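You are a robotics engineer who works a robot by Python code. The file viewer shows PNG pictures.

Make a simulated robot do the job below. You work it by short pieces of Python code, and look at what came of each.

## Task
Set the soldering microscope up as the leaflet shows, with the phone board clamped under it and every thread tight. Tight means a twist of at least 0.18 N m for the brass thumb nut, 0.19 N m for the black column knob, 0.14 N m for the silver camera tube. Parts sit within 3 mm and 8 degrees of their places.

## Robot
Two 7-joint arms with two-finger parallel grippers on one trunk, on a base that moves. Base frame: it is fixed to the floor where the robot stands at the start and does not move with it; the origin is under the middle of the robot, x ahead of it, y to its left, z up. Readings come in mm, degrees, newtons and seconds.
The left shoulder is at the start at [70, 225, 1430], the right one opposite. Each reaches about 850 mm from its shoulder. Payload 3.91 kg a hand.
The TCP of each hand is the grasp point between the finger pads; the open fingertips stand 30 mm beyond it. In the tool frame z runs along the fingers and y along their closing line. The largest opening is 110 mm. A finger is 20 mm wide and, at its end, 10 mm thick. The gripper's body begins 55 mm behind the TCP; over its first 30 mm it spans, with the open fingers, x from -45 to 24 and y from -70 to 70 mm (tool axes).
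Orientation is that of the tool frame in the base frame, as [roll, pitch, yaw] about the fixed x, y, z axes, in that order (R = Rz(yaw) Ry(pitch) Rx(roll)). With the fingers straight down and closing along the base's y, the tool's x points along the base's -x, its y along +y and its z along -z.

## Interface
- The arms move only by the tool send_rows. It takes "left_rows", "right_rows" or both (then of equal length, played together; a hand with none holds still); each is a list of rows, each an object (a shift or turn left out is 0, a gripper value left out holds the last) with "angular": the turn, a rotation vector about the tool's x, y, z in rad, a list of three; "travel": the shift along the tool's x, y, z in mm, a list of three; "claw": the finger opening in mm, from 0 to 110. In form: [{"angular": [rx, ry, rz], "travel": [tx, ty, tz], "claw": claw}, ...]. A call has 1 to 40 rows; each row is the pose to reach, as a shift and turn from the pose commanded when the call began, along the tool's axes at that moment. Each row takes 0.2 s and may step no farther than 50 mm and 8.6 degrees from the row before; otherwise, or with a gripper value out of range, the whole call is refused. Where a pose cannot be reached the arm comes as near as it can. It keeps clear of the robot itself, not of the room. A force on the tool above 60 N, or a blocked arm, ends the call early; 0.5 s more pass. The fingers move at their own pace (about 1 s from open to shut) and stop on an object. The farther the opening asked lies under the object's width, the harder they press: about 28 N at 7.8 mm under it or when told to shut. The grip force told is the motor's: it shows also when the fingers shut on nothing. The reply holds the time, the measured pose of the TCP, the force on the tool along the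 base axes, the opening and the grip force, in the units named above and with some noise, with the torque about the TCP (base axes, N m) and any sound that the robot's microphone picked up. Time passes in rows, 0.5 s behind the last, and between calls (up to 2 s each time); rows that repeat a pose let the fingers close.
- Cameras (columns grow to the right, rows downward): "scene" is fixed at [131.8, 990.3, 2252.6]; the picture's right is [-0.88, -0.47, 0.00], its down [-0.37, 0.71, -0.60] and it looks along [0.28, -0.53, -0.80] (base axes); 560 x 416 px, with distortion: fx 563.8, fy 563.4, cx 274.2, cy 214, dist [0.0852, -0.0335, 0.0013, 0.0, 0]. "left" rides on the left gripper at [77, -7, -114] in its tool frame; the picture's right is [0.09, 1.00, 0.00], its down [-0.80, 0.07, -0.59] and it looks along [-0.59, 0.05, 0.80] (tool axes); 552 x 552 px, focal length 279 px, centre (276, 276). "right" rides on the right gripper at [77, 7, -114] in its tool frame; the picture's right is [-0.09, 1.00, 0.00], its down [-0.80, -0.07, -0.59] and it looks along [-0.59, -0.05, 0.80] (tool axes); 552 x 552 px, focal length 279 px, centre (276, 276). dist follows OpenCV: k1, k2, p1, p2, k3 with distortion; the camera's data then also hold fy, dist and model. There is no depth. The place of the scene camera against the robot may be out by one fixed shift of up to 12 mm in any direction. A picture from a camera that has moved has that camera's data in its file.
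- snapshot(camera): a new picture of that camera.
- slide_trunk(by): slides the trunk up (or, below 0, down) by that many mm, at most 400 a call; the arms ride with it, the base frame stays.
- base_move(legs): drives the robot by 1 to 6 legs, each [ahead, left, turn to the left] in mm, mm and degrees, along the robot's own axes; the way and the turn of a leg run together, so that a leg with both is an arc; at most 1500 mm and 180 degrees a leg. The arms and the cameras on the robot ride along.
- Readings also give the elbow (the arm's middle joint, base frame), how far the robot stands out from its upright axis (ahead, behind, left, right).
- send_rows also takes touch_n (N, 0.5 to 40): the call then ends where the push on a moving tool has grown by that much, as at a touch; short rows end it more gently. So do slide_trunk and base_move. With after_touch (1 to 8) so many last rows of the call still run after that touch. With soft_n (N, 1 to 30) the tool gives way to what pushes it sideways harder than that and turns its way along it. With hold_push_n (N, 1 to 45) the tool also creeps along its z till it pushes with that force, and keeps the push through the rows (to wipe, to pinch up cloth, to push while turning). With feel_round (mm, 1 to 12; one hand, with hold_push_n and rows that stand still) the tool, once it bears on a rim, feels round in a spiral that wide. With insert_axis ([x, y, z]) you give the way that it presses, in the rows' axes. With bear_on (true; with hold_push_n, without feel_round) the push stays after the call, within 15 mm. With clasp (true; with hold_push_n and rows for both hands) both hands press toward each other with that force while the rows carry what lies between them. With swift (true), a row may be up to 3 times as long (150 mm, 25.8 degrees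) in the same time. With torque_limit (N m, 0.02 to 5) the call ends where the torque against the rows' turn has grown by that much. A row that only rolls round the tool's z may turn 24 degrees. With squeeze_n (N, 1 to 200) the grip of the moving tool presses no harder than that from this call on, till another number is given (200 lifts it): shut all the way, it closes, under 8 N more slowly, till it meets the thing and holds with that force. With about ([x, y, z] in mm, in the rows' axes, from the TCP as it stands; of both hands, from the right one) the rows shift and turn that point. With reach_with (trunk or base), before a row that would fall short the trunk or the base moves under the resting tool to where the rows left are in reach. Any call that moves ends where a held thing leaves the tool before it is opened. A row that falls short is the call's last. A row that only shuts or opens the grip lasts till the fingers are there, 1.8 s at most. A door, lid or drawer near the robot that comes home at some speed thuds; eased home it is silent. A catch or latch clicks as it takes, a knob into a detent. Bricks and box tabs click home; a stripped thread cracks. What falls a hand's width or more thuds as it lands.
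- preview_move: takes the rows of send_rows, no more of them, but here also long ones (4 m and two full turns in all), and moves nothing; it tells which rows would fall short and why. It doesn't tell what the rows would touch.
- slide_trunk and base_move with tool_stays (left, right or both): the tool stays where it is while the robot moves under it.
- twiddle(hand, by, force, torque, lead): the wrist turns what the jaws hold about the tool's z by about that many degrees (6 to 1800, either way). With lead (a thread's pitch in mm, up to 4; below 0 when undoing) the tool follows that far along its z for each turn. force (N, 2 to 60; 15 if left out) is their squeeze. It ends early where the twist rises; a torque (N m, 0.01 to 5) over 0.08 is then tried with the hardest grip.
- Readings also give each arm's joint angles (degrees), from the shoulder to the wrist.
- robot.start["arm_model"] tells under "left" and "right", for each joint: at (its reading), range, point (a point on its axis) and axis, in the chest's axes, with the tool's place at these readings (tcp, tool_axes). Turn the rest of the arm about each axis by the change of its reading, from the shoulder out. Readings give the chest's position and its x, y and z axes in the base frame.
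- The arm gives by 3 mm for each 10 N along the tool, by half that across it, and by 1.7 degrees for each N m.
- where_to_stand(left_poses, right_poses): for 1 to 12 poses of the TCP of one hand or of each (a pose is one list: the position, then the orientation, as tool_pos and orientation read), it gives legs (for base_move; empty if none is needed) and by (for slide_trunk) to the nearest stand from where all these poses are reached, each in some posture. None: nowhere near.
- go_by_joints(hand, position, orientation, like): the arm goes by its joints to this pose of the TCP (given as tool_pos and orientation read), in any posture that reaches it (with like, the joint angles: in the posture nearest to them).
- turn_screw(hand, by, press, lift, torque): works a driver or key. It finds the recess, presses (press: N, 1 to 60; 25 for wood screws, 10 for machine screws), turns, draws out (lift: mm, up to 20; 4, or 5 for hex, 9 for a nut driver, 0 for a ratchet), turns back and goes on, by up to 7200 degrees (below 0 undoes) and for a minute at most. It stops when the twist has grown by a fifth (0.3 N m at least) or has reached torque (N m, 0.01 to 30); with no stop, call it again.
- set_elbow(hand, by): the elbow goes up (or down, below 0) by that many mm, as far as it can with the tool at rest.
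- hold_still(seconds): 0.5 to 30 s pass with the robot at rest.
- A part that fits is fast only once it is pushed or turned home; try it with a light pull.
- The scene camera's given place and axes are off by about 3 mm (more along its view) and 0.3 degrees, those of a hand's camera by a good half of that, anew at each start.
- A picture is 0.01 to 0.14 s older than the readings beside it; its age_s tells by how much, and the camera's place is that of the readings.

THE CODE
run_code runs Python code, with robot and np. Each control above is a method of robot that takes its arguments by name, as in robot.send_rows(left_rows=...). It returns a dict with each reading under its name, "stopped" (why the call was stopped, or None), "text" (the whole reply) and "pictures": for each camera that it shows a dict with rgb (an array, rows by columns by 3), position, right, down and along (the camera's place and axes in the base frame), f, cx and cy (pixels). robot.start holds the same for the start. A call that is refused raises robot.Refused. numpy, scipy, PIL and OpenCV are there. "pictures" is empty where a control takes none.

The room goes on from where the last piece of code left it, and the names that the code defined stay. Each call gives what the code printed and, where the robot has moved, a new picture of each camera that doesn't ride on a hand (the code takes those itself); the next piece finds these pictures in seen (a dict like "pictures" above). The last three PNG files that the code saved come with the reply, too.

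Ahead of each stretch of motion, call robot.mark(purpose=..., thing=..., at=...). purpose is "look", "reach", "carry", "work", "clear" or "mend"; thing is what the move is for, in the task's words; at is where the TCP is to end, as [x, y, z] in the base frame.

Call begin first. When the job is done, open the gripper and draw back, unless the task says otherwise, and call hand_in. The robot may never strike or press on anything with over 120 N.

Request:
begin()

```text
The code runs in /workdir/runs/start0.
time: 0.0
left_tool_pos: [462.2, 401.8, 1030.8]
left_orientation: [180.0, 0.0, 180.0]
left_force: [0.1, -0.3, 0.6]
left_torque: [0.04, 0.01, 0.0]
left_grip_width: 110.0
left_gripper_force: 0.1
left_joint angles: [56.5, 65.2, -69.7, 85.2, -78.1, -12.5, 106.3]
left_elbow: [194.8, 490.9, 1356.7]
right_tool_pos: [501.7, -466.6, 1067.5]
right_orientation: [179.9, -0.1, -180.0]
right_force: [-1.1, 0.3, -0.4]
right_torque: [0.02, 0.0, 0.0]
right_grip_width: 110.0
right_gripper_force: 0.1
right_joint angles: [20.8, 14.9, 21.0, 83.2, 17.8, -108.6, -41.9]
right_elbow: [191.2, -308.6, 1168.1]
trunk travel left (down, up): [-925.0, 15.0]
robot x, y, heading: [-0.2, -1.9, 0.2]
stands out: [554.0, 265.0, 557.0, 537.0]
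chest position: [6.1, 0.7, 1429.4]
chest axes: [[1.0, 0.0, -0.0038], [0.0, 1.0, -0.0004], [0.0038, 0.0004, 1.0]]
at 0 s; pictures: scene
```

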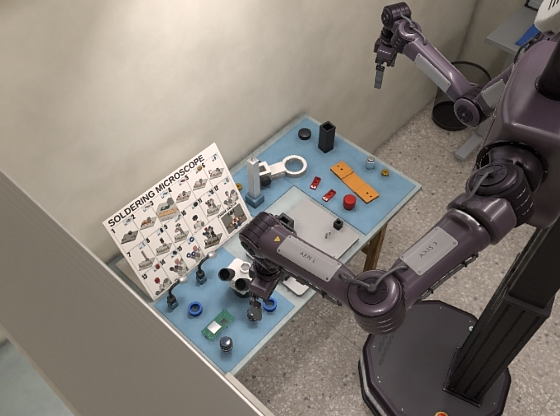

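```python
from PIL import Image
import cv2, os
print(robot.start.keys())
for k,v in robot.start.items():
    if k not in('pictures','text'): print(k, v)
def save(p,name,scale=1,crop=None):
    im=Image.fromarray(np.asarray(p['rgb']).astype(np.uint8))
    if crop: im=im.crop(crop)
    if scale!=1: im=im.resize((int(im.width*scale),int(im.height*scale)),Image.LANCZOS)
    im.save(name)
s=robot.snapshot(camera='scene')
l=robot.snapshot(camera='left'); r=robot.snapshot(camera='right')
print(s.keys()); print({k:v for k,v in s['pictures']['scene'].items() if k!='rgb'})
save(s['pictures']['scene'],'s.png',3.5,(90,100,440,390))
save(l['pictures']['left'],'l.png',2)
save(r['pictures']['right'],'r.png',2)
```

```text
dict_keys(['stopped', 'text', 'time', 'left_tool_pos', 'left_orientation', 'left_force', 'left_torque', 'left_grip_width', 'left_gripper_force', 'left_joint angles', 'left_elbow', 'right_tool_pos', 'right_orientation', 'right_force', 'right_torque', 'right_grip_width', 'right_gripper_force', 'right_joint angles', 'right_elbow', 'trunk travel left (down, up)', 'robot x, y, heading', 'stands out', 'chest position', 'chest axes', 'pictures', 'arm_model'])
stopped None
time 0.0
left_tool_pos [462.2, 401.8, 1030.8]
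left_orientation [180.0, 0.0, 180.0]
left_force [0.1, -0.3, 0.6]
left_torque [0.04, 0.01, 0.0]
left_grip_width 110.0
left_gripper_force 0.1
left_joint angles [56.5, 65.2, -69.7, 85.2, -78.1, -12.5, 106.3]
left_elbow [194.8, 490.9, 1356.7]
right_tool_pos [501.7, -466.6, 1067.5]
right_orientation [179.9, -0.1, -180.0]
right_force [-1.1, 0.3, -0.4]
right_torque [0.02, 0.0, 0.0]
right_grip_width 110.0
right_gripper_force 0.1
right_joint angles [20.8, 14.9, 21.0, 83.2, 17.8, -108.6, -41.9]
right_elbow [191.2, -308.6, 1168.1]
trunk travel left (down, up) [-925.0, 15.0]
robot x, y, heading [-0.2, -1.9, 0.2]
stands out [554.0, 265.0, 557.0, 537.0]
chest position [6.1, 0.7, 1429.4]
chest axes [[1.0, 0.0, -0.0038], [0.0, 1.0, -0.0004], [0.0038, 0.0004, 1.0]]
arm_model {'left': {'at': [56.52, 65.16, -69.67, 85.17, -78.13, -12.5, 106.26], 'range': [[-66.0, 170.0], [-23.0, 147.0], [-147.0, 147.0], [2.0, 144.0], [-84.0, 84.0], [-115.0, 115.0], [-172.0, 172.0]], 'point': [[64.5, 154.4, 0.5], [64.5, 224.4, 0.5], [96.1, 306.1, -20.2], [187.9, 488.8, -72.0], [458.0, 417.5, -131.9], [454.0, 401.9, -205.1], [454.3, 401.9, -260.1]], 'axis': [[0.0, -1.0, -0.0004], [0.5484, -0.0003, 0.8362], [-0.3513, -0.9076, 0.23], [-0.2505, -0.1456, -0.9571], [-0.2741, -0.9375, 0.2143], [-0.9602, 0.2793, -0.0061], [-0.0064, -0.0003, 1.0]], 'slides': [False, False, False, False, False, False, False], 'tcp': [455.2, 402.0, -395.1], 'tool_axes': [[-1.0, -0.0007, -0.0064], [-0.0007, 1.0, 0.0003], [0.0064, 0.0003, -1.0]]}, 'right': {'at': [20.78, 14.85, 21.0, 83.19, 17.79, -108.65, -41.85], 'range': [[-66.0, 170.0], [-23.0, 147.0], [-147.0, 147.0], [2.0, 144.0], [-84.0, 84.0], [-115.0, 115.0], [-172.0, 172.0]], 'point': [[64.5, -155.6, 0.4], [64.5, -225.6, 0.4], [95.7, -248.6, -80.9], [185.2, -309.3, -262.0], [439.1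, -420.3, -192.6], [491.9, -467.7, -168.2], [492.3, -467.7, -223.2]], 'axis': [[0.0, -1.0, -0.0004], [-0.9336, 0.0001, -0.3583], [0.3463, -0.2559, -0.9025], [-0.4203, -0.9024, 0.0946], [0.2444, -0.213, -0.946], [-0.6672, -0.7449, -0.0046], [0.0066, 0.0003, -1.0]], 'slides': [False, False, False, False, False, False, False], 'tcp': [493.1, -467.6, -358.2], 'tool_axes': [[-1.0, -0.0001, -0.0066], [-0.0001, 1.0, 0.0003], [0.0066, 0.0003, -1.0]]}}
dict_keys(['stopped', 'text', 'taken', 'pictures'])
{'position': array([ 131.8,  990.3, 2252.6]), 'right': array([-0.8847, -0.4661,  0.    ]), 'down': array([-0.3722,  0.7066, -0.6018]), 'along': array([ 0.2805, -0.5324, -0.7987]), 'f': 563.8, 'cx': 274.2, 'cy': 214.0, 'fy': 563.4, 'dist': array([ 0.0852, -0.0335,  0.0013,  0.    ,  0.    ]), 'model': 'radial', 'age_s': 0.033}
at 0 s; pictures: s.png, l.png, r.png
```

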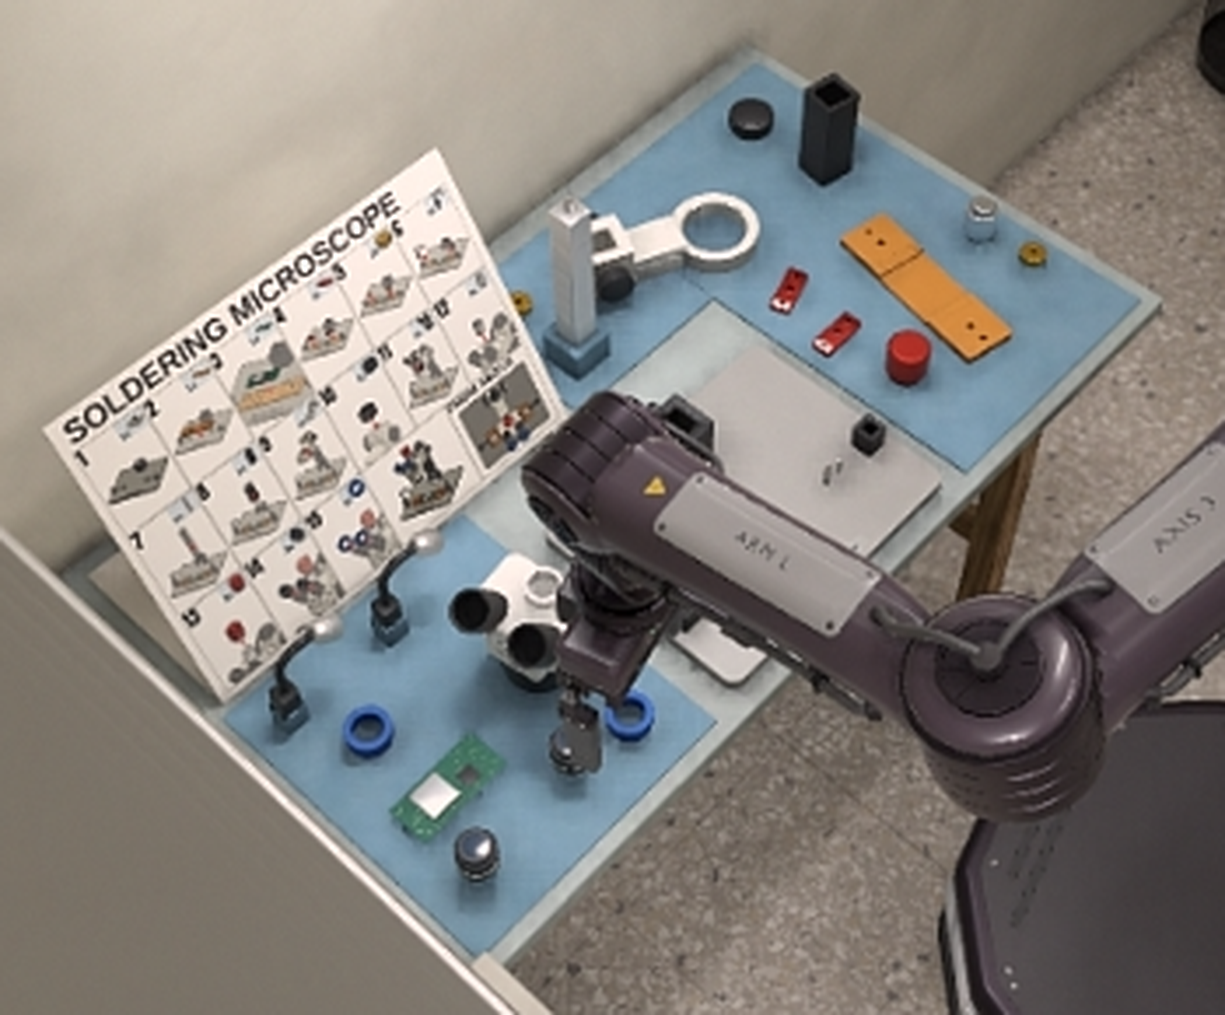

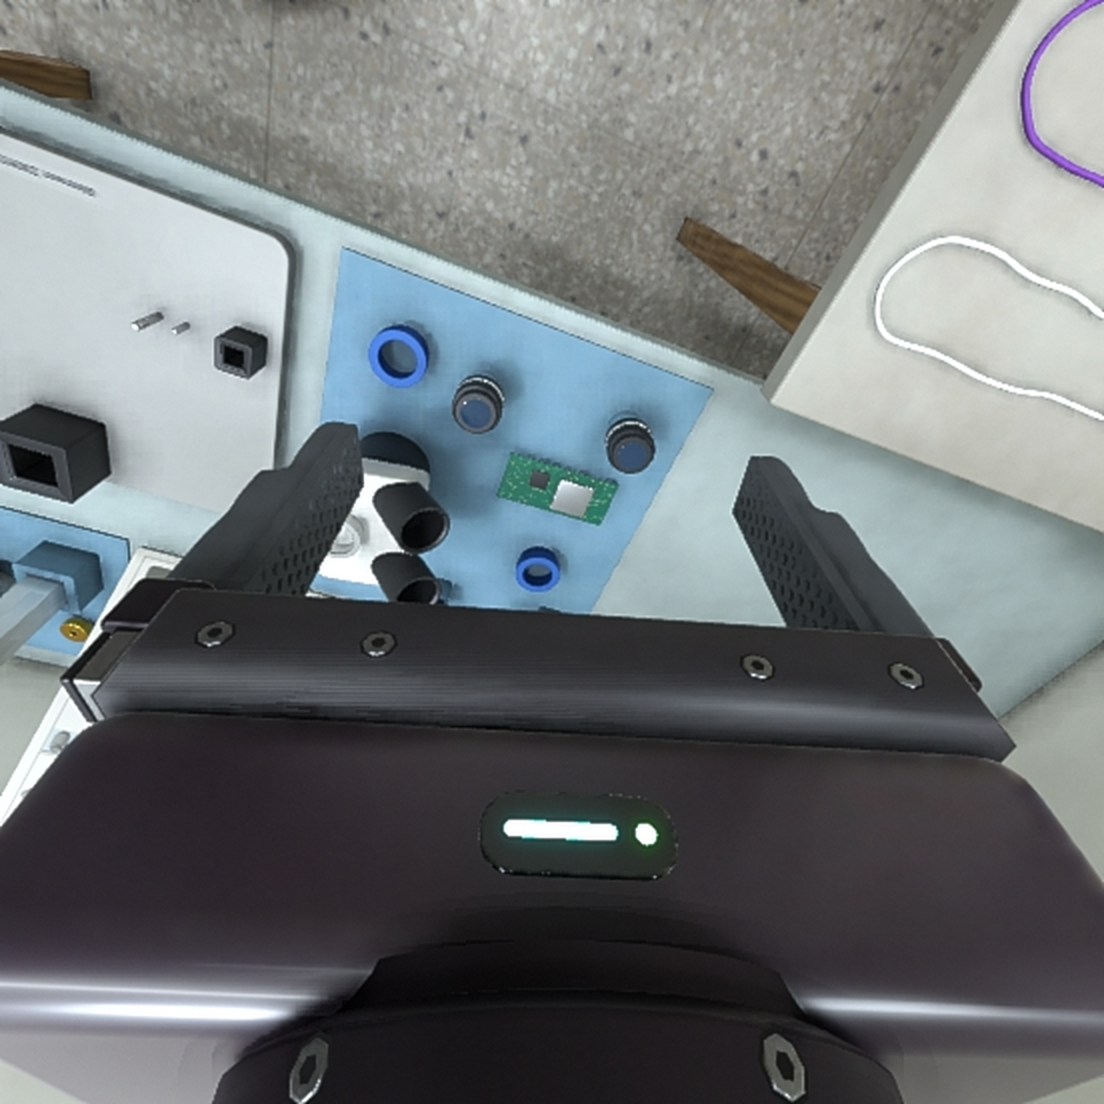

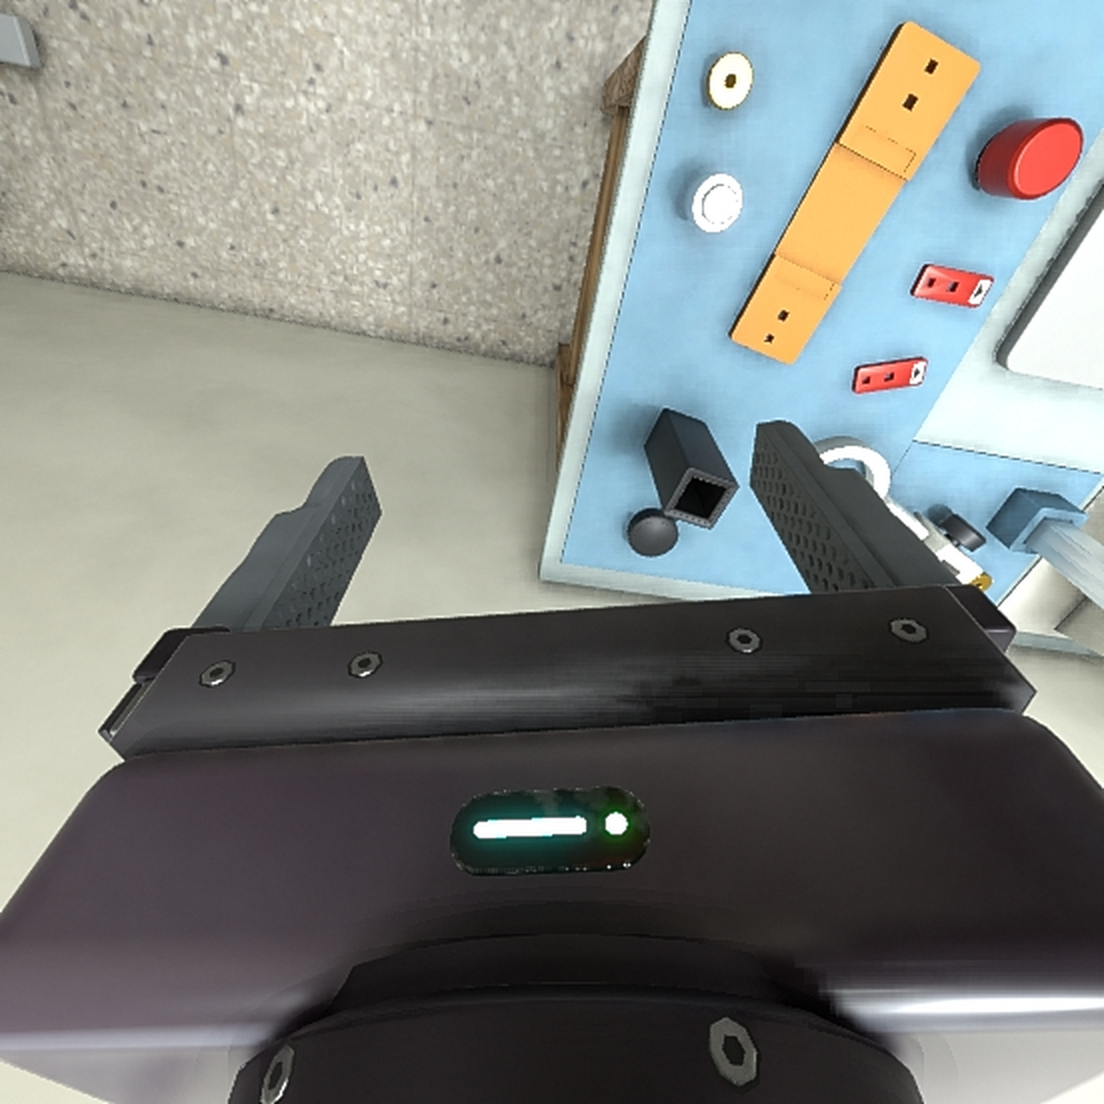

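```python
from scipy.spatial.transform import Rotation as Rot, Slerp
np.set_printoptions(precision=2,suppress=True,linewidth=160)
def snap(cam,n=1):
    ps=[robot.snapshot(camera=cam)['pictures'][cam] for i in range(n)]
    p=dict(ps[-1])
    if n>1:
        p['rgb']=np.mean([np.asarray(q['rgb'],float) for q in ps],0).round().astype(np.uint8)
        for k in('position','right','down','along'): p[k]=np.mean([q[k] for q in ps],0)
    return p
def Kof(p): return np.array([[p['f'],0,p['cx']],[0,p.get('fy',p['f']),p['cy']],[0,0,1.]])
def Dof(p): return np.array(p.get('dist',np.zeros(5)),float)
def Rof(p): return np.array([p['right'],p['down'],p['along']],float)
def ray(p,uv):
    x=cv2.undistortPoints(np.array([[uv]],float),Kof(p),Dof(p))[0,0]
    d=Rof(p).T@np.array([x[0],x[1],1.]); return np.array(p['position'],float),d/np.linalg.norm(d)
def onz(p,uv,z):
    o,d=ray(p,uv); return o+d*(z-o[2])/d[2]
def proj(p,X):
    X=np.atleast_2d(np.array(X,float)); c=(X-p['position'])@Rof(p).T
    uv,_=cv2.projectPoints(c,np.zeros(3),np.zeros(3),Kof(p),Dof(p)); return uv[:,0,:].squeeze()
def tri(*obs):
    A=np.zeros((3,3));b=np.zeros(3);rs=[]
    for p,uv in obs:
        o,d=ray(p,uv);M=np.eye(3)-np.outer(d,d);A+=M;b+=M@o;rs.append((o,M))
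    X=np.linalg.solve(A,b); return X,[round(float(np.linalg.norm(M@(X-o))),1) for o,M in rs]
S0=snap('scene',8);L0=snap('left',4);R0=snap('right',4)
print({k:v for k,v in L0.items() if k!='rgb'})
print({k:v for k,v in R0.items() if k!='rgb'})
sc=lambda u,v:(90+(u+.5)/3.5-.5,100+(v+.5)/3.5-.5)
h=lambda u,v:((u+.5)/2-.5,(v+.5)/2-.5)
print('mat corner L',tri((S0,sc(717,720)),(L0,h(343,247))))
print('mat corner L2',tri((S0,sc(484,955)),(L0,h(714,388))))
print('mat corner R',tri((S0,sc(762,63)),(R0,h(560,563))))
print('mat corner R in',tri((S0,sc(715,298)),(R0,h(913,440))))
print('nut',tri((S0,sc(1032,251)),(R0,h(730,80))))
print('black sleeve top',tri((S0,sc(831,92)),(R0,h(702,496))))
print('blue ring',tri((S0,sc(368,728)),(L0,h(537,567))))
print('eyep',tri((S0,sc(477,846)),(L0,h(631,452))))
save(S0,'s.png',7,(95,135,260,310))
```

```text
{'position': array([ 386. ,  395.2, 1143.5]), 'right': array([-0.09,  1.  , -0.  ]), 'down': array([0.8 , 0.07, 0.59]), 'along': array([ 0.59,  0.05, -0.8 ]), 'f': 278.7, 'cx': 276.0, 'cy': 276.0, 'age_s': 0.014}
{'position': array([ 423.7, -459.2, 1182.6]), 'right': array([ 0.09,  1.  , -0.  ]), 'down': array([ 0.8 , -0.07,  0.59]), 'along': array([ 0.59, -0.05, -0.8 ]), 'f': 278.7, 'cx': 276.0, 'cy': 276.0, 'age_s': 0.02}
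mat corner L (array([441.52, 282.28, 792.72]), [2.6, 2.6])
mat corner L2 (array([520.42, 525.98, 742.75]), [0.2, 0.2])
mat corner R (array([ 762.62, -482.62,  743.61]), [2.5, 2.5])
mat corner R in (array([ 661.13, -166.11,  735.16]), [2.1, 2.1])
nut (array([ 403.07, -353.79,  756.03]), [0.9, 0.9])
black sleeve top (array([ 636.11, -373.89,  847.92]), [5.3, 5.3])
blue ring (array([704.03, 405.88, 742.59]), [5.3, 5.3])
eyep (array([558.56, 465.85, 784.2 ]), [1.2, 1.2])
at 0 s; pictures: s.png
```

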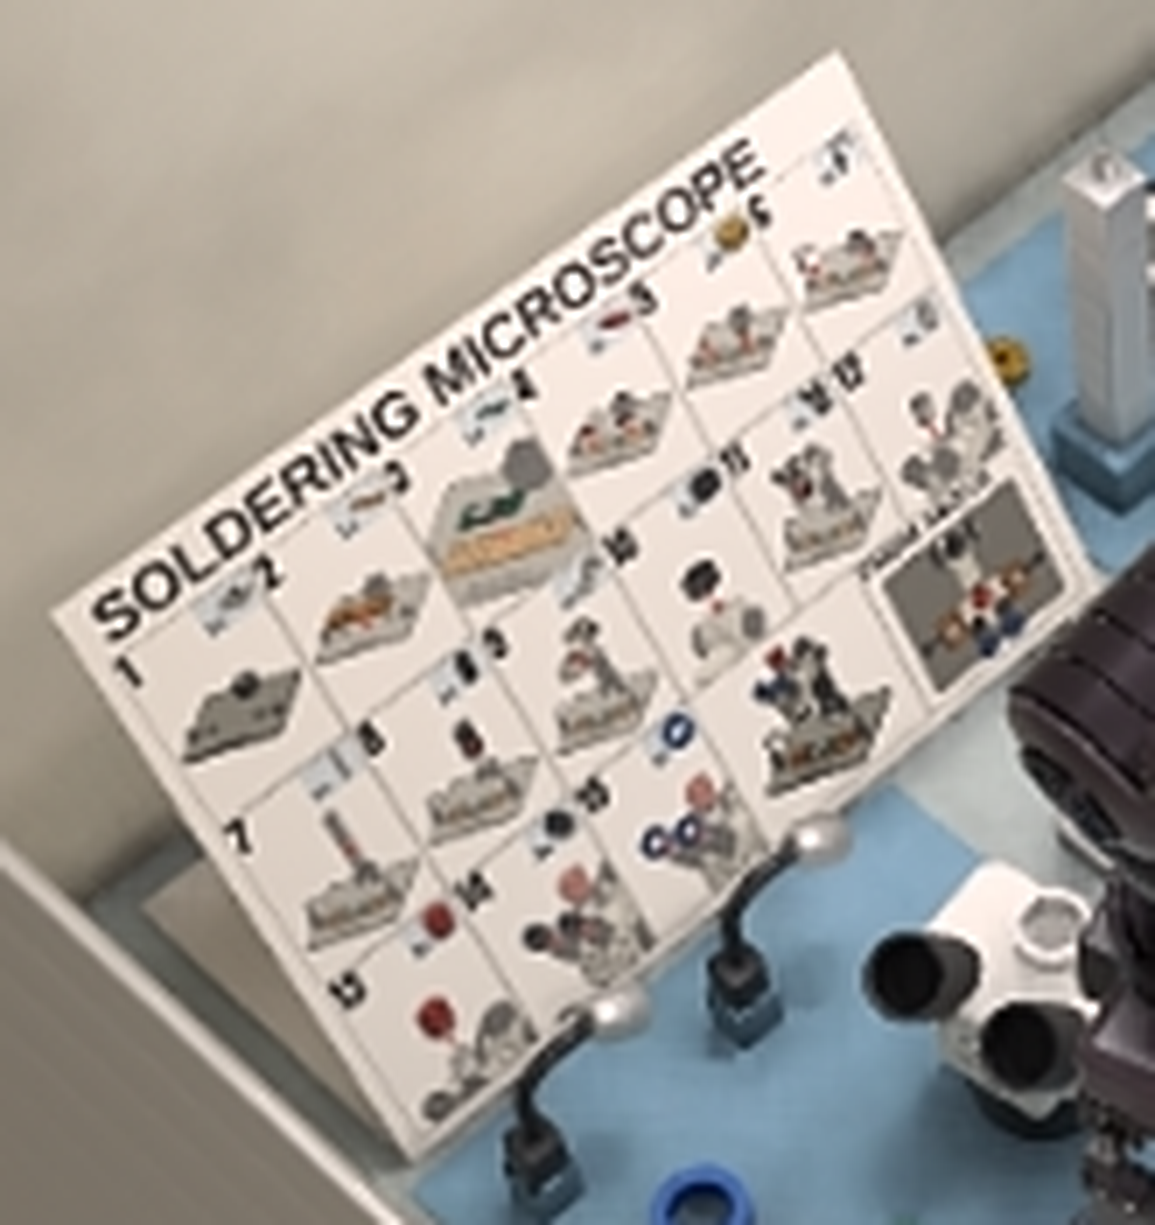

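```python
def ortho(p,z,x0,x1,y0,y1,res=1.0,grid=50,name=None):
    # picture up = +x, left=+y
    xs=np.arange(x1,x0,-res); ys=np.arange(y1,y0,-res)
    X,Y=np.meshgrid(xs,ys,indexing='ij'); P=np.stack([X,Y,np.full_like(X,z)],-1).reshape(-1,3)
    c=(P-p['position'])@Rof(p).T
    x=c[:,0]/c[:,2];y=c[:,1]/c[:,2];k=Dof(p);r2=x*x+y*y
    rad=1+k[0]*r2+k[1]*r2*r2
    xd=x*rad+2*k[2]*x*y+k[3]*(r2+2*x*x); yd=y*rad+k[2]*(r2+2*y*y)+2*k[3]*x*y
    K=Kof(p);u=K[0,0]*xd+K[0,2];v=K[1,1]*yd+K[1,2]; u[c[:,2]<=0]=-10
    im=cv2.remap(np.asarray(p['rgb']).astype(np.uint8),u.reshape(X.shape).astype(np.float32),v.reshape(X.shape).astype(np.float32),cv2.INTER_CUBIC)
    im=np.ascontiguousarray(im)
    if grid:
        ov=im.copy()
        for gx in np.arange(np.ceil(x0/grid)*grid,x1,grid):
            r=int(round((x1-gx)/res)); cv2.line(ov,(0,r),(im.shape[1],r),(255,255,0),1); cv2.putText(im,str(int(gx)),(2,r-2),0,0.45,(255,0,255),1);cv2.putText(ov,str(int(gx)),(2,r-2),0,0.45,(255,0,255),1)
        for gy in np.arange(np.ceil(y0/grid)*grid,y1,grid):
            cc=int(round((y1-gy)/res)); cv2.line(ov,(cc,0),(cc,im.shape[0]),(255,255,0),1); cv2.putText(im,str(int(gy)),(cc+2,12),0,0.45,(255,0,255),1);cv2.putText(ov,str(int(gy)),(cc+2,12),0,0.45,(255,0,255),1)
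        im=cv2.addWeighted(im,0.7,ov,0.3,0)
    if name: Image.fromarray(im).save(name)
    return im
ortho(S0,740,200,1150,-600,700,1.0,100,'o.png')
s7=lambda u,v:(95+(u+.5)/7-.5,135+(v+.5)/7-.5)
BL=onz(S0,s7(412,1160),740);BR=onz(S0,s7(1105,590),740);print(BL,BR)
from scipy.optimize import least_squares
ex=(BR-BL)/np.linalg.norm(BR-BL); nb=np.cross([0,0,1],ex)
def f(q):
    up=nb*q[0]+np.array([0,0,q[1]])
    return np.r_[proj(S0,BL+up)-s7(50,612),proj(S0,BR+up)-s7(835,50)]
q=least_squares(f,[100,300]);print(q.x,q.fun,ex,nb,np.linalg.norm(BR-BL))
LU=nb*q.x[0]+np.array([0,0,q.x[1]])
```

```text
[832.22 436.99 740.  ] [717.83  33.85 740.  ]
[155.95 253.01] [-0.16 -0.51  0.25  0.51] [-0.27 -0.96  0.  ] [ 0.96 -0.27  0.  ] 419.05346866960235
at 0 s; pictures: o.png
```

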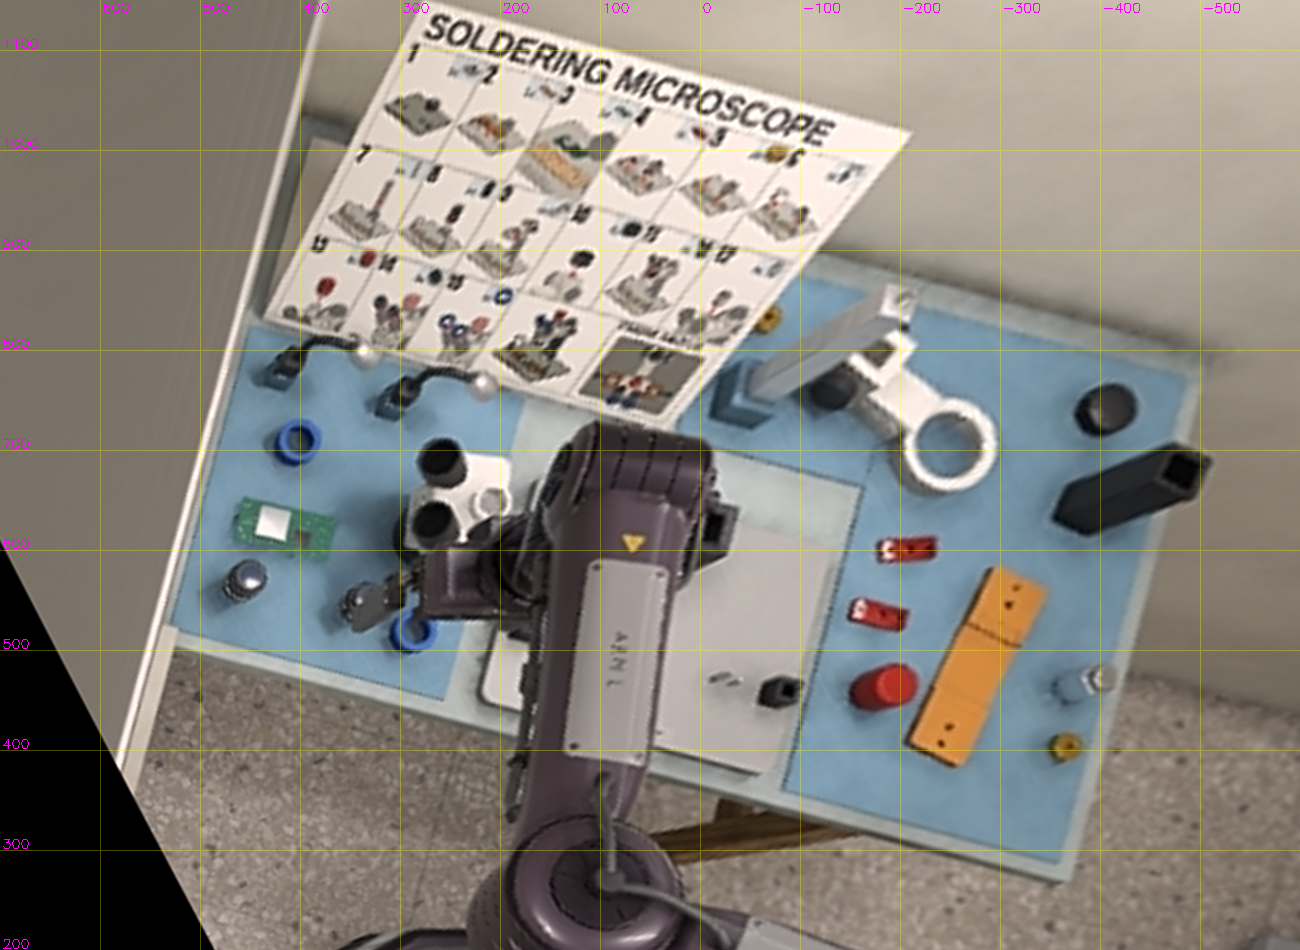

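```python
AM=robot.start['arm_model']
def rv(v): return Rot.from_rotvec(v).as_matrix()
def eul(o): return Rot.from_euler('xyz',o,degrees=True).as_matrix()
def toeul(R): return Rot.from_matrix(R).as_euler('xyz',degrees=True)
def Rz(a): return rv([0,0,np.radians(a)])
def Ry(a): return rv([0,np.radians(a),0])
def Rx(a): return rv([np.radians(a),0,0])
def rod(a,t):
    K=np.array([[0,-a[2],a[1]],[a[2],0,-a[0]],[-a[1],a[0],0]]);return np.eye(3)+np.sin(t)*K+(1-np.cos(t))*K@K
AMn={h_:{k:np.array(v,float) for k,v in AM[h_].items()} for h_ in AM}
for h_ in AMn: AMn[h_]['axis']/=np.linalg.norm(AMn[h_]['axis'],axis=1)[:,None]
def fk(hand,q):
    m=AMn[hand];R=np.eye(3);t=np.zeros(3);P=[];A=[]
    for i in range(7):
        p=R@m['point'][i]+t;a=R@m['axis'][i];P.append(p);A.append(a)
        Q=rod(a,np.radians(q[i]-m['at'][i]));R=Q@R;t=Q@(t-p)+p
    return R@m['tcp']+t,R@m['tool_axes'].T,np.array(P),np.array(A)
def ik(hand,p,R,q0,it=60,margin=3):
    m=AMn[hand];lo=m['range'][:,0]+margin;hi=m['range'][:,1]-margin;q=np.clip(np.array(q0,float),lo,hi)
    for k in range(it):
        x,Rc,P,A=fk(hand,q);e=np.r_[(p-x)/300,Rot.from_matrix(R@Rc.T).as_rotvec()]
        if np.linalg.norm(e)<2e-3:return q,True
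        J=np.vstack([np.cross(A,x-P).T/300,A.T]);w=np.ones(7)
        for rep in range(3):
            Jw=J*w;dq=w*(Jw.T@np.linalg.solve(Jw@Jw.T+1e-3*np.eye(6),e))
            bad=((q<=lo+1e-6)&(dq<0))|((q>=hi-1e-6)&(dq>0))
            if not bad.any():break
            w[bad]=0
        dq=np.degrees(dq);dq*=min(1,20/np.abs(dq).max()) if np.abs(dq).max()>0 else 1
        q=np.clip(q+dq,lo,hi)
    return q,False
DOWN=eul([180,0,180])
qL=robot.start['left_joint angles'];qR=robot.start['right_joint angles']
for hand,q0 in(('left',qL),('right',qR)):
  for dz in(-450,-350,-250):
    print(hand,'tcp z rel chest',dz)
    for x in range(750,200,-75):
        row=''
        for y in range(500,-501,-100):
            q,ok=ik(hand,np.array([x,y,dz]),DOWN,q0)
            row+=' # ' if ok else ' . '
        print(x,row)
```

```text
left tcp z rel chest -450
750  .  .  .  .  .  .  .  .  .  .  . 
675  .  .  .  .  .  .  .  .  .  .  . 
600  .  #  #  #  #  #  .  .  .  .  . 
525  #  #  #  #  #  #  #  .  .  .  . 
450  #  #  #  #  #  #  #  .  .  .  . 
375  #  #  #  #  #  #  #  .  .  .  . 
300  #  #  #  #  #  .  .  .  .  .  . 
225  #  #  #  #  .  .  .  .  .  .  . 
left tcp z rel chest -350
750  .  .  .  .  .  .  .  .  .  .  . 
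675  .  .  .  .  .  .  .  .  .  .  . 
600  #  #  #  #  #  #  .  .  .  .  . 
525  #  #  #  #  #  #  #  .  .  .  . 
450  #  #  #  #  #  #  #  .  .  .  . 
375  #  #  #  #  #  .  .  .  .  .  . 
300  #  #  #  #  .  .  .  .  .  .  . 
225  #  #  .  .  .  .  .  .  .  .  . 
left tcp z rel chest -250
750  .  .  .  .  .  .  .  .  .  .  . 
675  .  .  .  .  .  .  .  .  .  .  . 
600  #  #  #  #  #  #  .  .  .  .  . 
525  #  #  #  #  #  #  #  .  .  .  . 
450  #  #  #  #  #  .  .  .  .  .  . 
375  #  .  #  #  .  .  .  .  .  .  . 
300  #  #  .  .  .  .  .  .  .  .  . 
225  #  .  .  .  .  .  .  .  .  .  . 
right tcp z rel chest -450
750  .  .  .  .  .  .  .  .  .  .  . 
675  .  .  .  .  .  .  .  .  .  .  . 
600  .  .  .  .  .  #  #  #  #  #  # 
525  .  .  .  .  #  #  #  #  #  #  # 
450  .  .  .  .  #  #  #  #  #  #  # 
375  .  .  .  .  #  #  #  #  #  #  # 
300  .  .  .  #  #  #  #  #  #  #  # 
225  .  .  .  #  #  #  #  #  #  #  # 
right tcp z rel chest -350
750  .  .  .  .  .  .  .  .  .  .  . 
675  .  .  .  .  .  .  #  #  #  #  . 
600  .  .  .  .  .  #  #  #  #  #  # 
525  .  .  .  .  .  #  #  #  #  #  # 
450  .  .  .  .  #  .  .  .  .  .  # 
375  .  .  .  .  .  .  .  .  .  .  . 
300  .  .  .  #  .  .  .  .  .  .  . 
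225  .  .  .  .  .  .  .  .  .  .  . 
right tcp z rel chest -250
750  .  .  .  .  .  .  .  .  .  .  . 
675  .  .  .  .  .  #  #  #  #  #  . 
600  .  .  .  .  .  .  .  .  .  .  # 
525  .  .  .  .  .  .  .  .  .  .  . 
450  .  .  .  .  .  .  .  .  .  .  . 
375  .  .  .  .  .  .  .  .  .  .  . 
300  .  .  .  .  .  .  .  .  .  .  . 
225  .  .  .  .  .  .  .  .  .  .  .
at 0 s; pictures: none, as the robot has not moved
```

```python
a=ortho(L0,740,200,1000,0,1100,1.0,100,'o.png')
b=ortho(R0,740,250,900,-550,50,0.6,100,'o2.png')
for nm,p,a_,b_ in(('L front',L0,h(343,247),h(714,388)),('L side',L0,h(714,388),h(594,608)),('R side',R0,h(690,0),h(560,563)),('R in',R0,h(1104,175),h(913,440))):
    A=onz(p,a_,740);B=onz(p,b_,740);print(nm,A,B,np.degrees(np.arctan2(*(B-A)[[1,0]])))
save(S0,'s.png',2.4)
```

```text
L front [452.73 266.01 740.  ] [521.54 526.87 740.  ] 75.22255300593041
L side [521.54 526.87 740.  ] [745.97 467.95 740.  ] -14.711056841770104
R side [ 365.87 -375.85  740.  ] [ 762.33 -482.02  740.  ] -14.99209952632399
R in [473.19 -99.98 740.  ] [ 656.22 -169.59  740.  ] -20.82410164750741
at 0 s; pictures: o.png, o2.png, s.png
```

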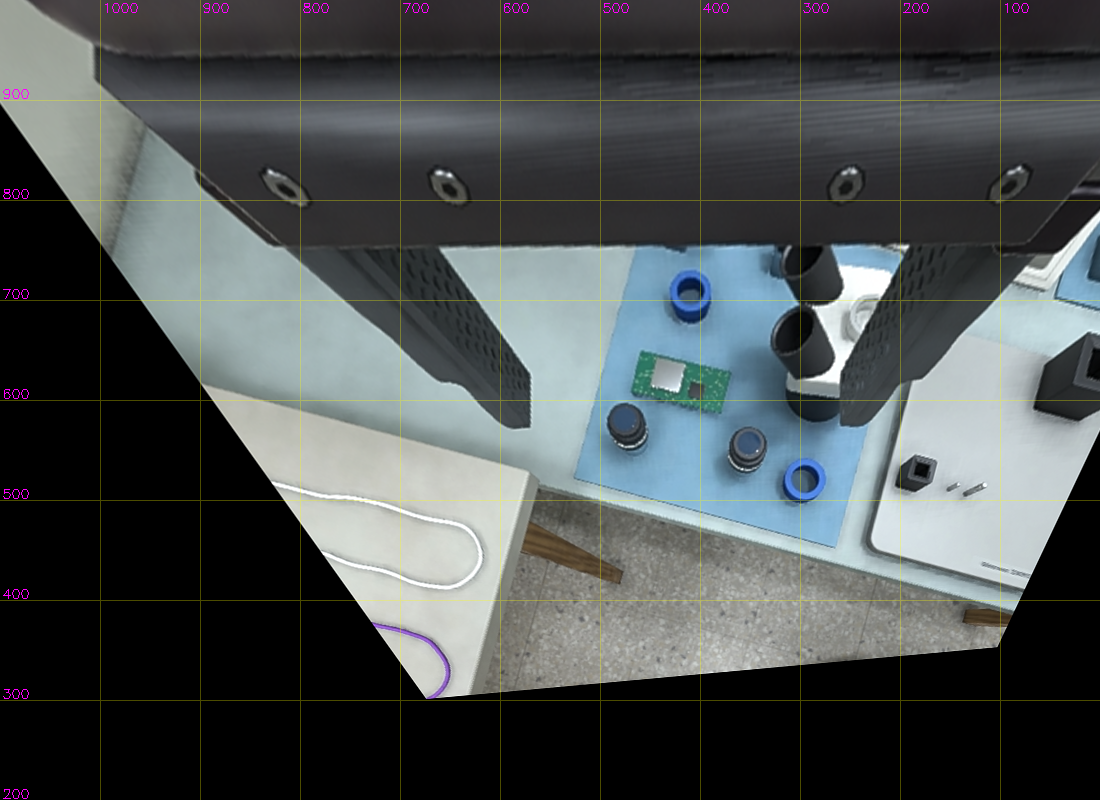

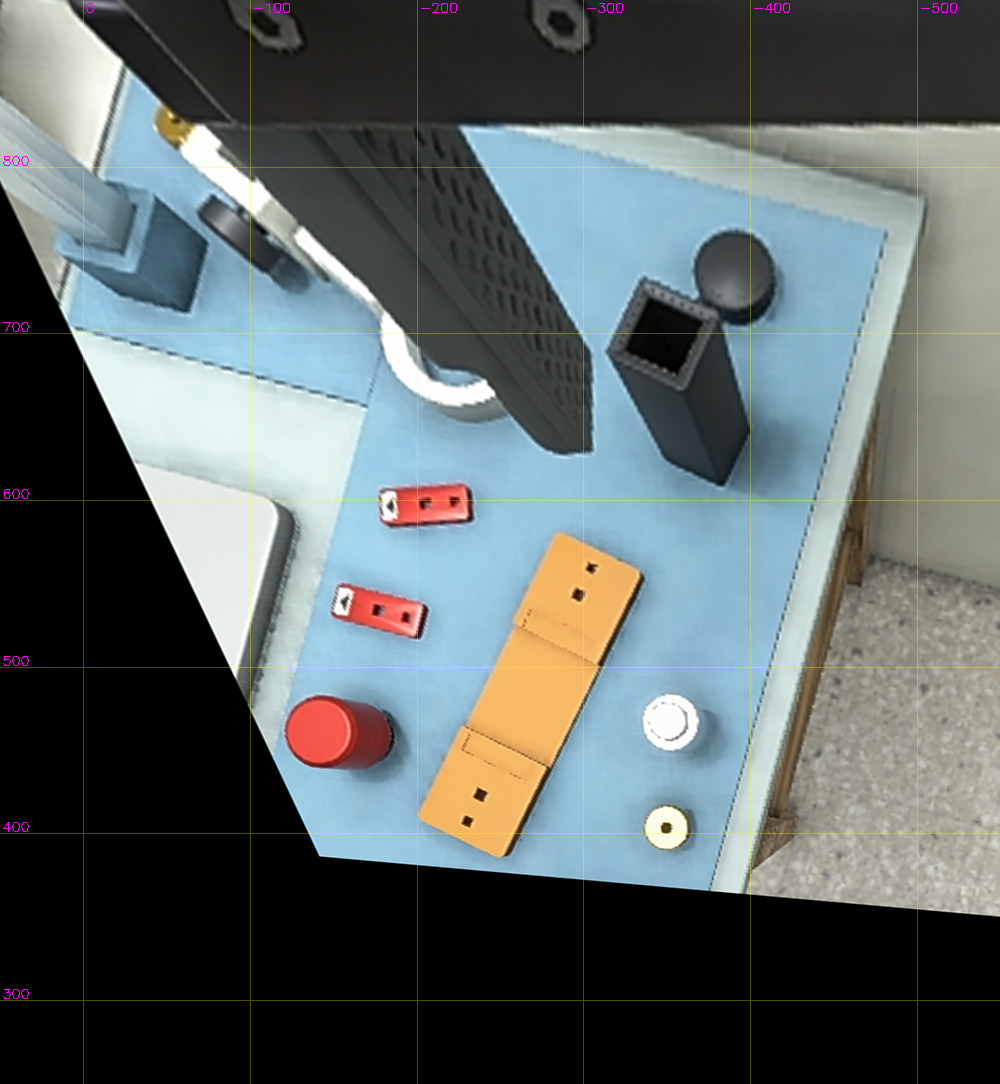

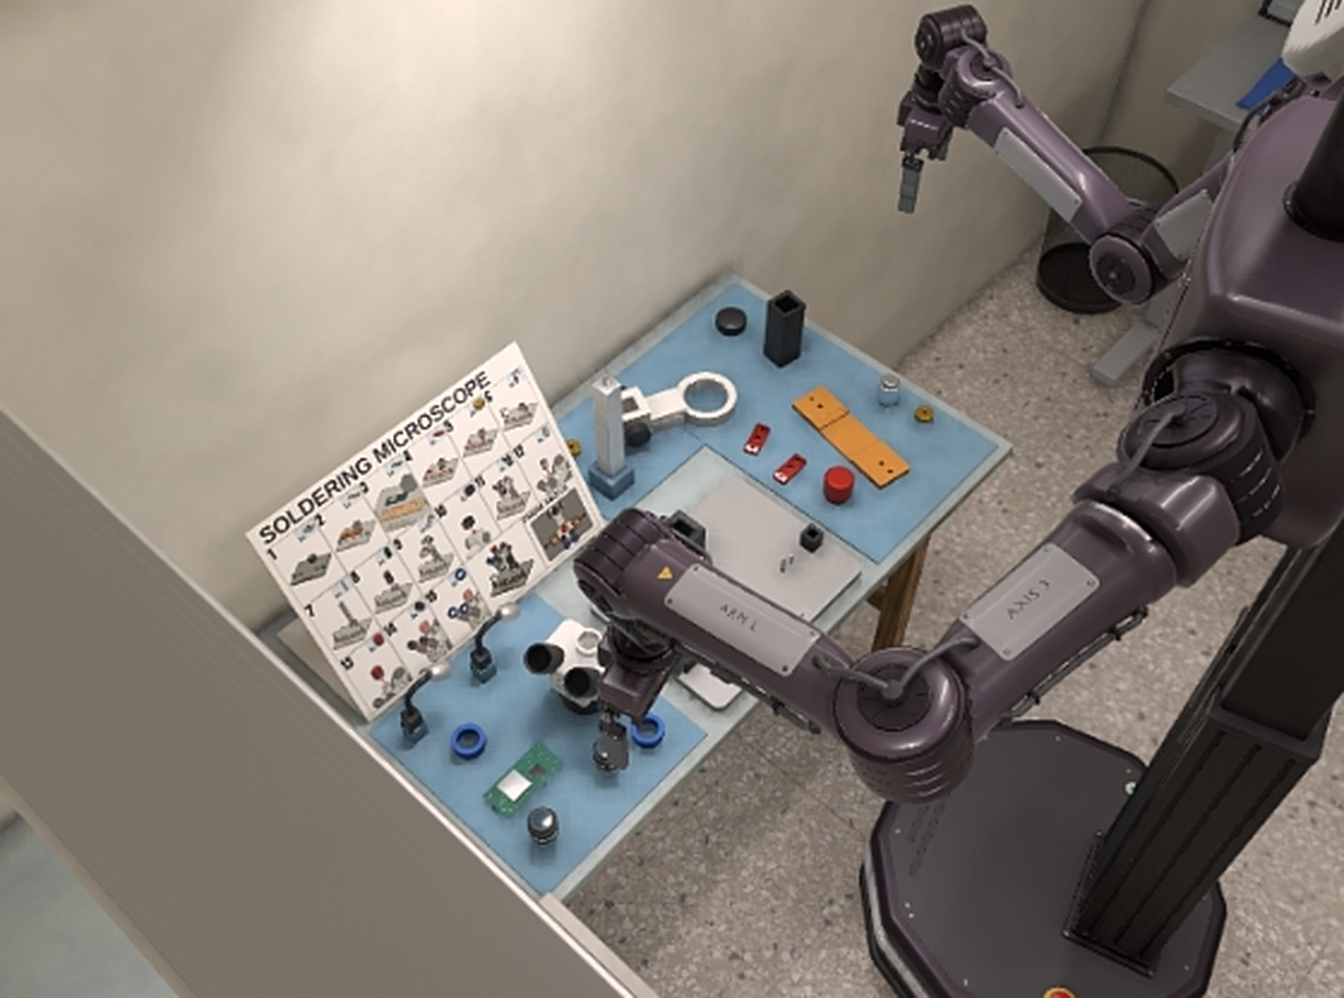

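```python
ps=[robot.snapshot(camera='left') for i in range(5)]
print(ps[0]['text'], ps[0]['taken'])
for p in ps:
    p=p['pictures']['left'];print(np.array2string(p['position'],precision=3),np.array2string(p['along'],precision=5),np.array2string(p['right'],precision=5))
p=ps[0]['pictures']['left']
print(np.abs(ps[0]['pictures']['left']['rgb'].astype(float)-ps[1]['pictures']['left']['rgb']).mean())
for nm,p,o in(('left',L0,robot.start['left_orientation']),('right',R0,robot.start['right_orientation'])):
    print(np.array2string(Rof(p)@eul(o),precision=4))
TH=-14.9
RT=Rz(TH)
def B(x,y=None,z=None):
    v=np.array(x,float) if y is None else np.array([x,y,z],float)
    return v@RT.T
def T(v): return np.array(v,float)@RT
print(robot.where_to_stand(left_poses=[list(B(730,430,940))+list(toeul(RT@Ry(-40)@DOWN))]))
```

```text
taken 
[ 386.   395.2 1143.5] [ 0.5918  0.0529 -0.8043] [-0.0905  0.9959 -0.0011]
[ 386.   395.2 1143.5] [ 0.5918  0.0529 -0.8043] [-0.0905  0.9959 -0.0011]
[ 386.   395.2 1143.5] [ 0.5918  0.0529 -0.8043] [-0.0905  0.9959 -0.0011]
[ 386.   395.2 1143.5] [ 0.5918  0.0529 -0.8043] [-0.0905  0.9959 -0.0011]
[ 386.   395.2 1143.5] [ 0.5918  0.0529 -0.8043] [-0.0905  0.9959 -0.0011]
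6.9159030840859765
[[ 0.0905  0.9959  0.0011]
 [-0.801   0.0734 -0.5942]
 [-0.5918  0.0529  0.8043]]
[[-0.088   0.9961  0.0025]
 [-0.8008 -0.0693 -0.5949]
 [-0.5924 -0.0544  0.8038]]
{'stopped': None, 'text': 'legs: [[225.0, 0.0, 0.0]]\nby: 0.0', 'legs': [[225.0, 0.0, 0.0]], 'by': 0.0, 'pictures': {}}
at 0 s; pictures: scene
```

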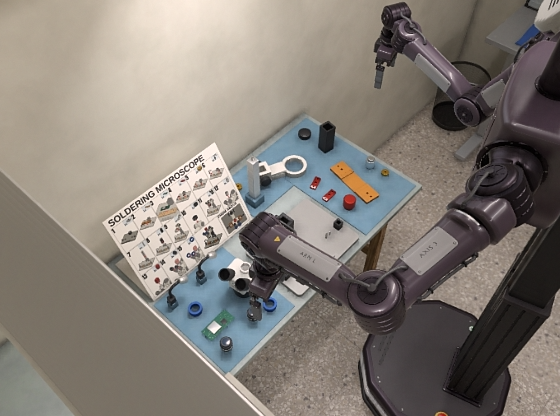

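```python
ST=dict(robot.start)
def upd(r,show=True):
    ST.update({k:v for k,v in r.items() if k not in('pictures',)})
    if show: rep(r)
    return r
def rep(r):
    ex=[l for l in r['text'].split('\n') if not any(l.startswith(k) for k in('time','left_','right_','trunk travel','robot x','stands out','chest'))]
    print('t',r.get('time'),'stopped:',r['stopped'],'|',' '.join(ex))
def pose(hand): return np.array(ST[hand+'_tool_pos'],float),eul(ST[hand+'_orientation'])
def yawof(R):
    # yaw in table frame of a downward tool (0: closing along table y, camera toward robot)
    M=RT.T@R@DOWN.T; return Rot.from_matrix(M).as_euler('xyz',degrees=True)
def st(hand):
    p,R=pose(hand);print(hand,'T',T(p),'rpy',yawof(R),'F',T(ST[hand+'_force']),'M',np.round(T(ST[hand+'_torque']),3).tolist(),'w',ST[hand+'_grip_width'],ST[hand+'_gripper_force'],'q',np.round(ST[hand+'_joint angles']).astype(int).tolist())
robot.mark(purpose='reach',thing='stand before the soldering microscope base',at=list(B(612,592,1031)))
r=upd(robot.base_move(legs=[[173,169,-14.9]]))
print(r['text'])
r=upd(robot.slide_trunk(by=-140,tool_stays='both'))
print(r['text'])
st('left');st('right')
L1=snap('left',4);R1=snap('right',4)
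save(L1,'l.png',2);save(R1,'r.png',2)
```

```text
t 2.4 stopped: None | 
time: 2.4
left_tool_pos: [745.4, 417.2, 1029.9]
left_orientation: [-179.9, -0.2, 165.1]
left_force: [0.3, 0.0, -1.1]
left_torque: [-0.03, 0.01, 0.0]
left_grip_width: 110.0
left_gripper_force: 0.1
left_joint angles: [56.5, 65.2, -69.7, 85.1, -78.2, -12.5, 106.2]
left_elbow: [505.5, 574.3, 1358.6]
right_tool_pos: [557.9, -431.5, 1067.8]
right_orientation: [-180.0, -0.2, 165.0]
right_force: [-0.5, 0.3, -0.1]
right_torque: [-0.01, 0.01, 0.02]
right_grip_width: 110.0
right_gripper_force: 0.0
right_joint angles: [20.7, 14.9, 20.9, 83.3, 17.8, -108.7, -41.8]
right_elbow: [295.3, -197.2, 1166.4]
trunk travel left (down, up): [-925.0, 15.0]
robot x, y, heading: [192.3, 152.8, -14.8]
stands out: [555.0, 265.0, 558.0, 536.0]
chest position: [199.8, 148.2, 1430.0]
chest axes: [[0.9661, -0.2582, -0.0047], [0.2582, 0.9661, -0.0009], [0.0048, -0.0003, 1.0]]
t 3.2 stopped: None | right hand out of reach, approached as far as the arm can: row 1
time: 3.2
left_tool_pos: [744.0, 419.3, 1030.3]
left_orientation: [-179.9, -0.1, 165.1]
left_force: [-0.9, -0.2, 0.1]
left_torque: [0.02, 0.02, 0.02]
left_grip_width: 110.0
left_gripper_force: 0.0
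left_joint angles: [56.8, 65.3, -69.5, 85.4, -78.6, -12.4, 106.4]
left_elbow: [509.4, 571.0, 1356.6]
right_tool_pos: [557.8, -431.8, 1068.5]
right_orientation: [-180.0, -0.1, 165.0]
right_force: [-0.2, 0.6, -0.4]
right_torque: [-0.03, -0.02, -0.05]
right_grip_width: 110.0
right_gripper_force: 0.0
right_joint angles: [20.8, 15.1, 20.6, 83.5, 18.5, -109.1, -42.2]
right_elbow: [298.5, -199.7, 1162.7]
right hand out of reach, approached as far as the arm can: row 1
trunk travel left (down, up): [-922.0, 18.0]
robot x, y, heading: [192.2, 152.8, -14.8]
stands out: [554.0, 265.0, 557.0, 537.0]
chest position: [197.8, 146.8, 1427.8]
chest axes: [[0.966, -0.2584, -0.0037], [0.2584, 0.966, -0.0003], [0.0036, -0.0006, 1.0]]
left T [ 611.17  596.51 1030.3 ] rpy [-0.1  0.1 -0. ] F [-0.82 -0.42  0.1 ] M [0.014, 0.024, 0.02] w 110.0 0.0 q [57, 65, -70, 85, -79, -12, 106]
right T [ 650.07 -273.85 1068.5 ] rpy [-0.   0.1 -0.1] F [-0.35  0.53 -0.4 ] M [-0.024, -0.027, -0.05] w 110.0 0.0 q [21, 15, 21, 84, 18, -109, -42]
at 3 s; pictures: scene, l.png, r.png
```

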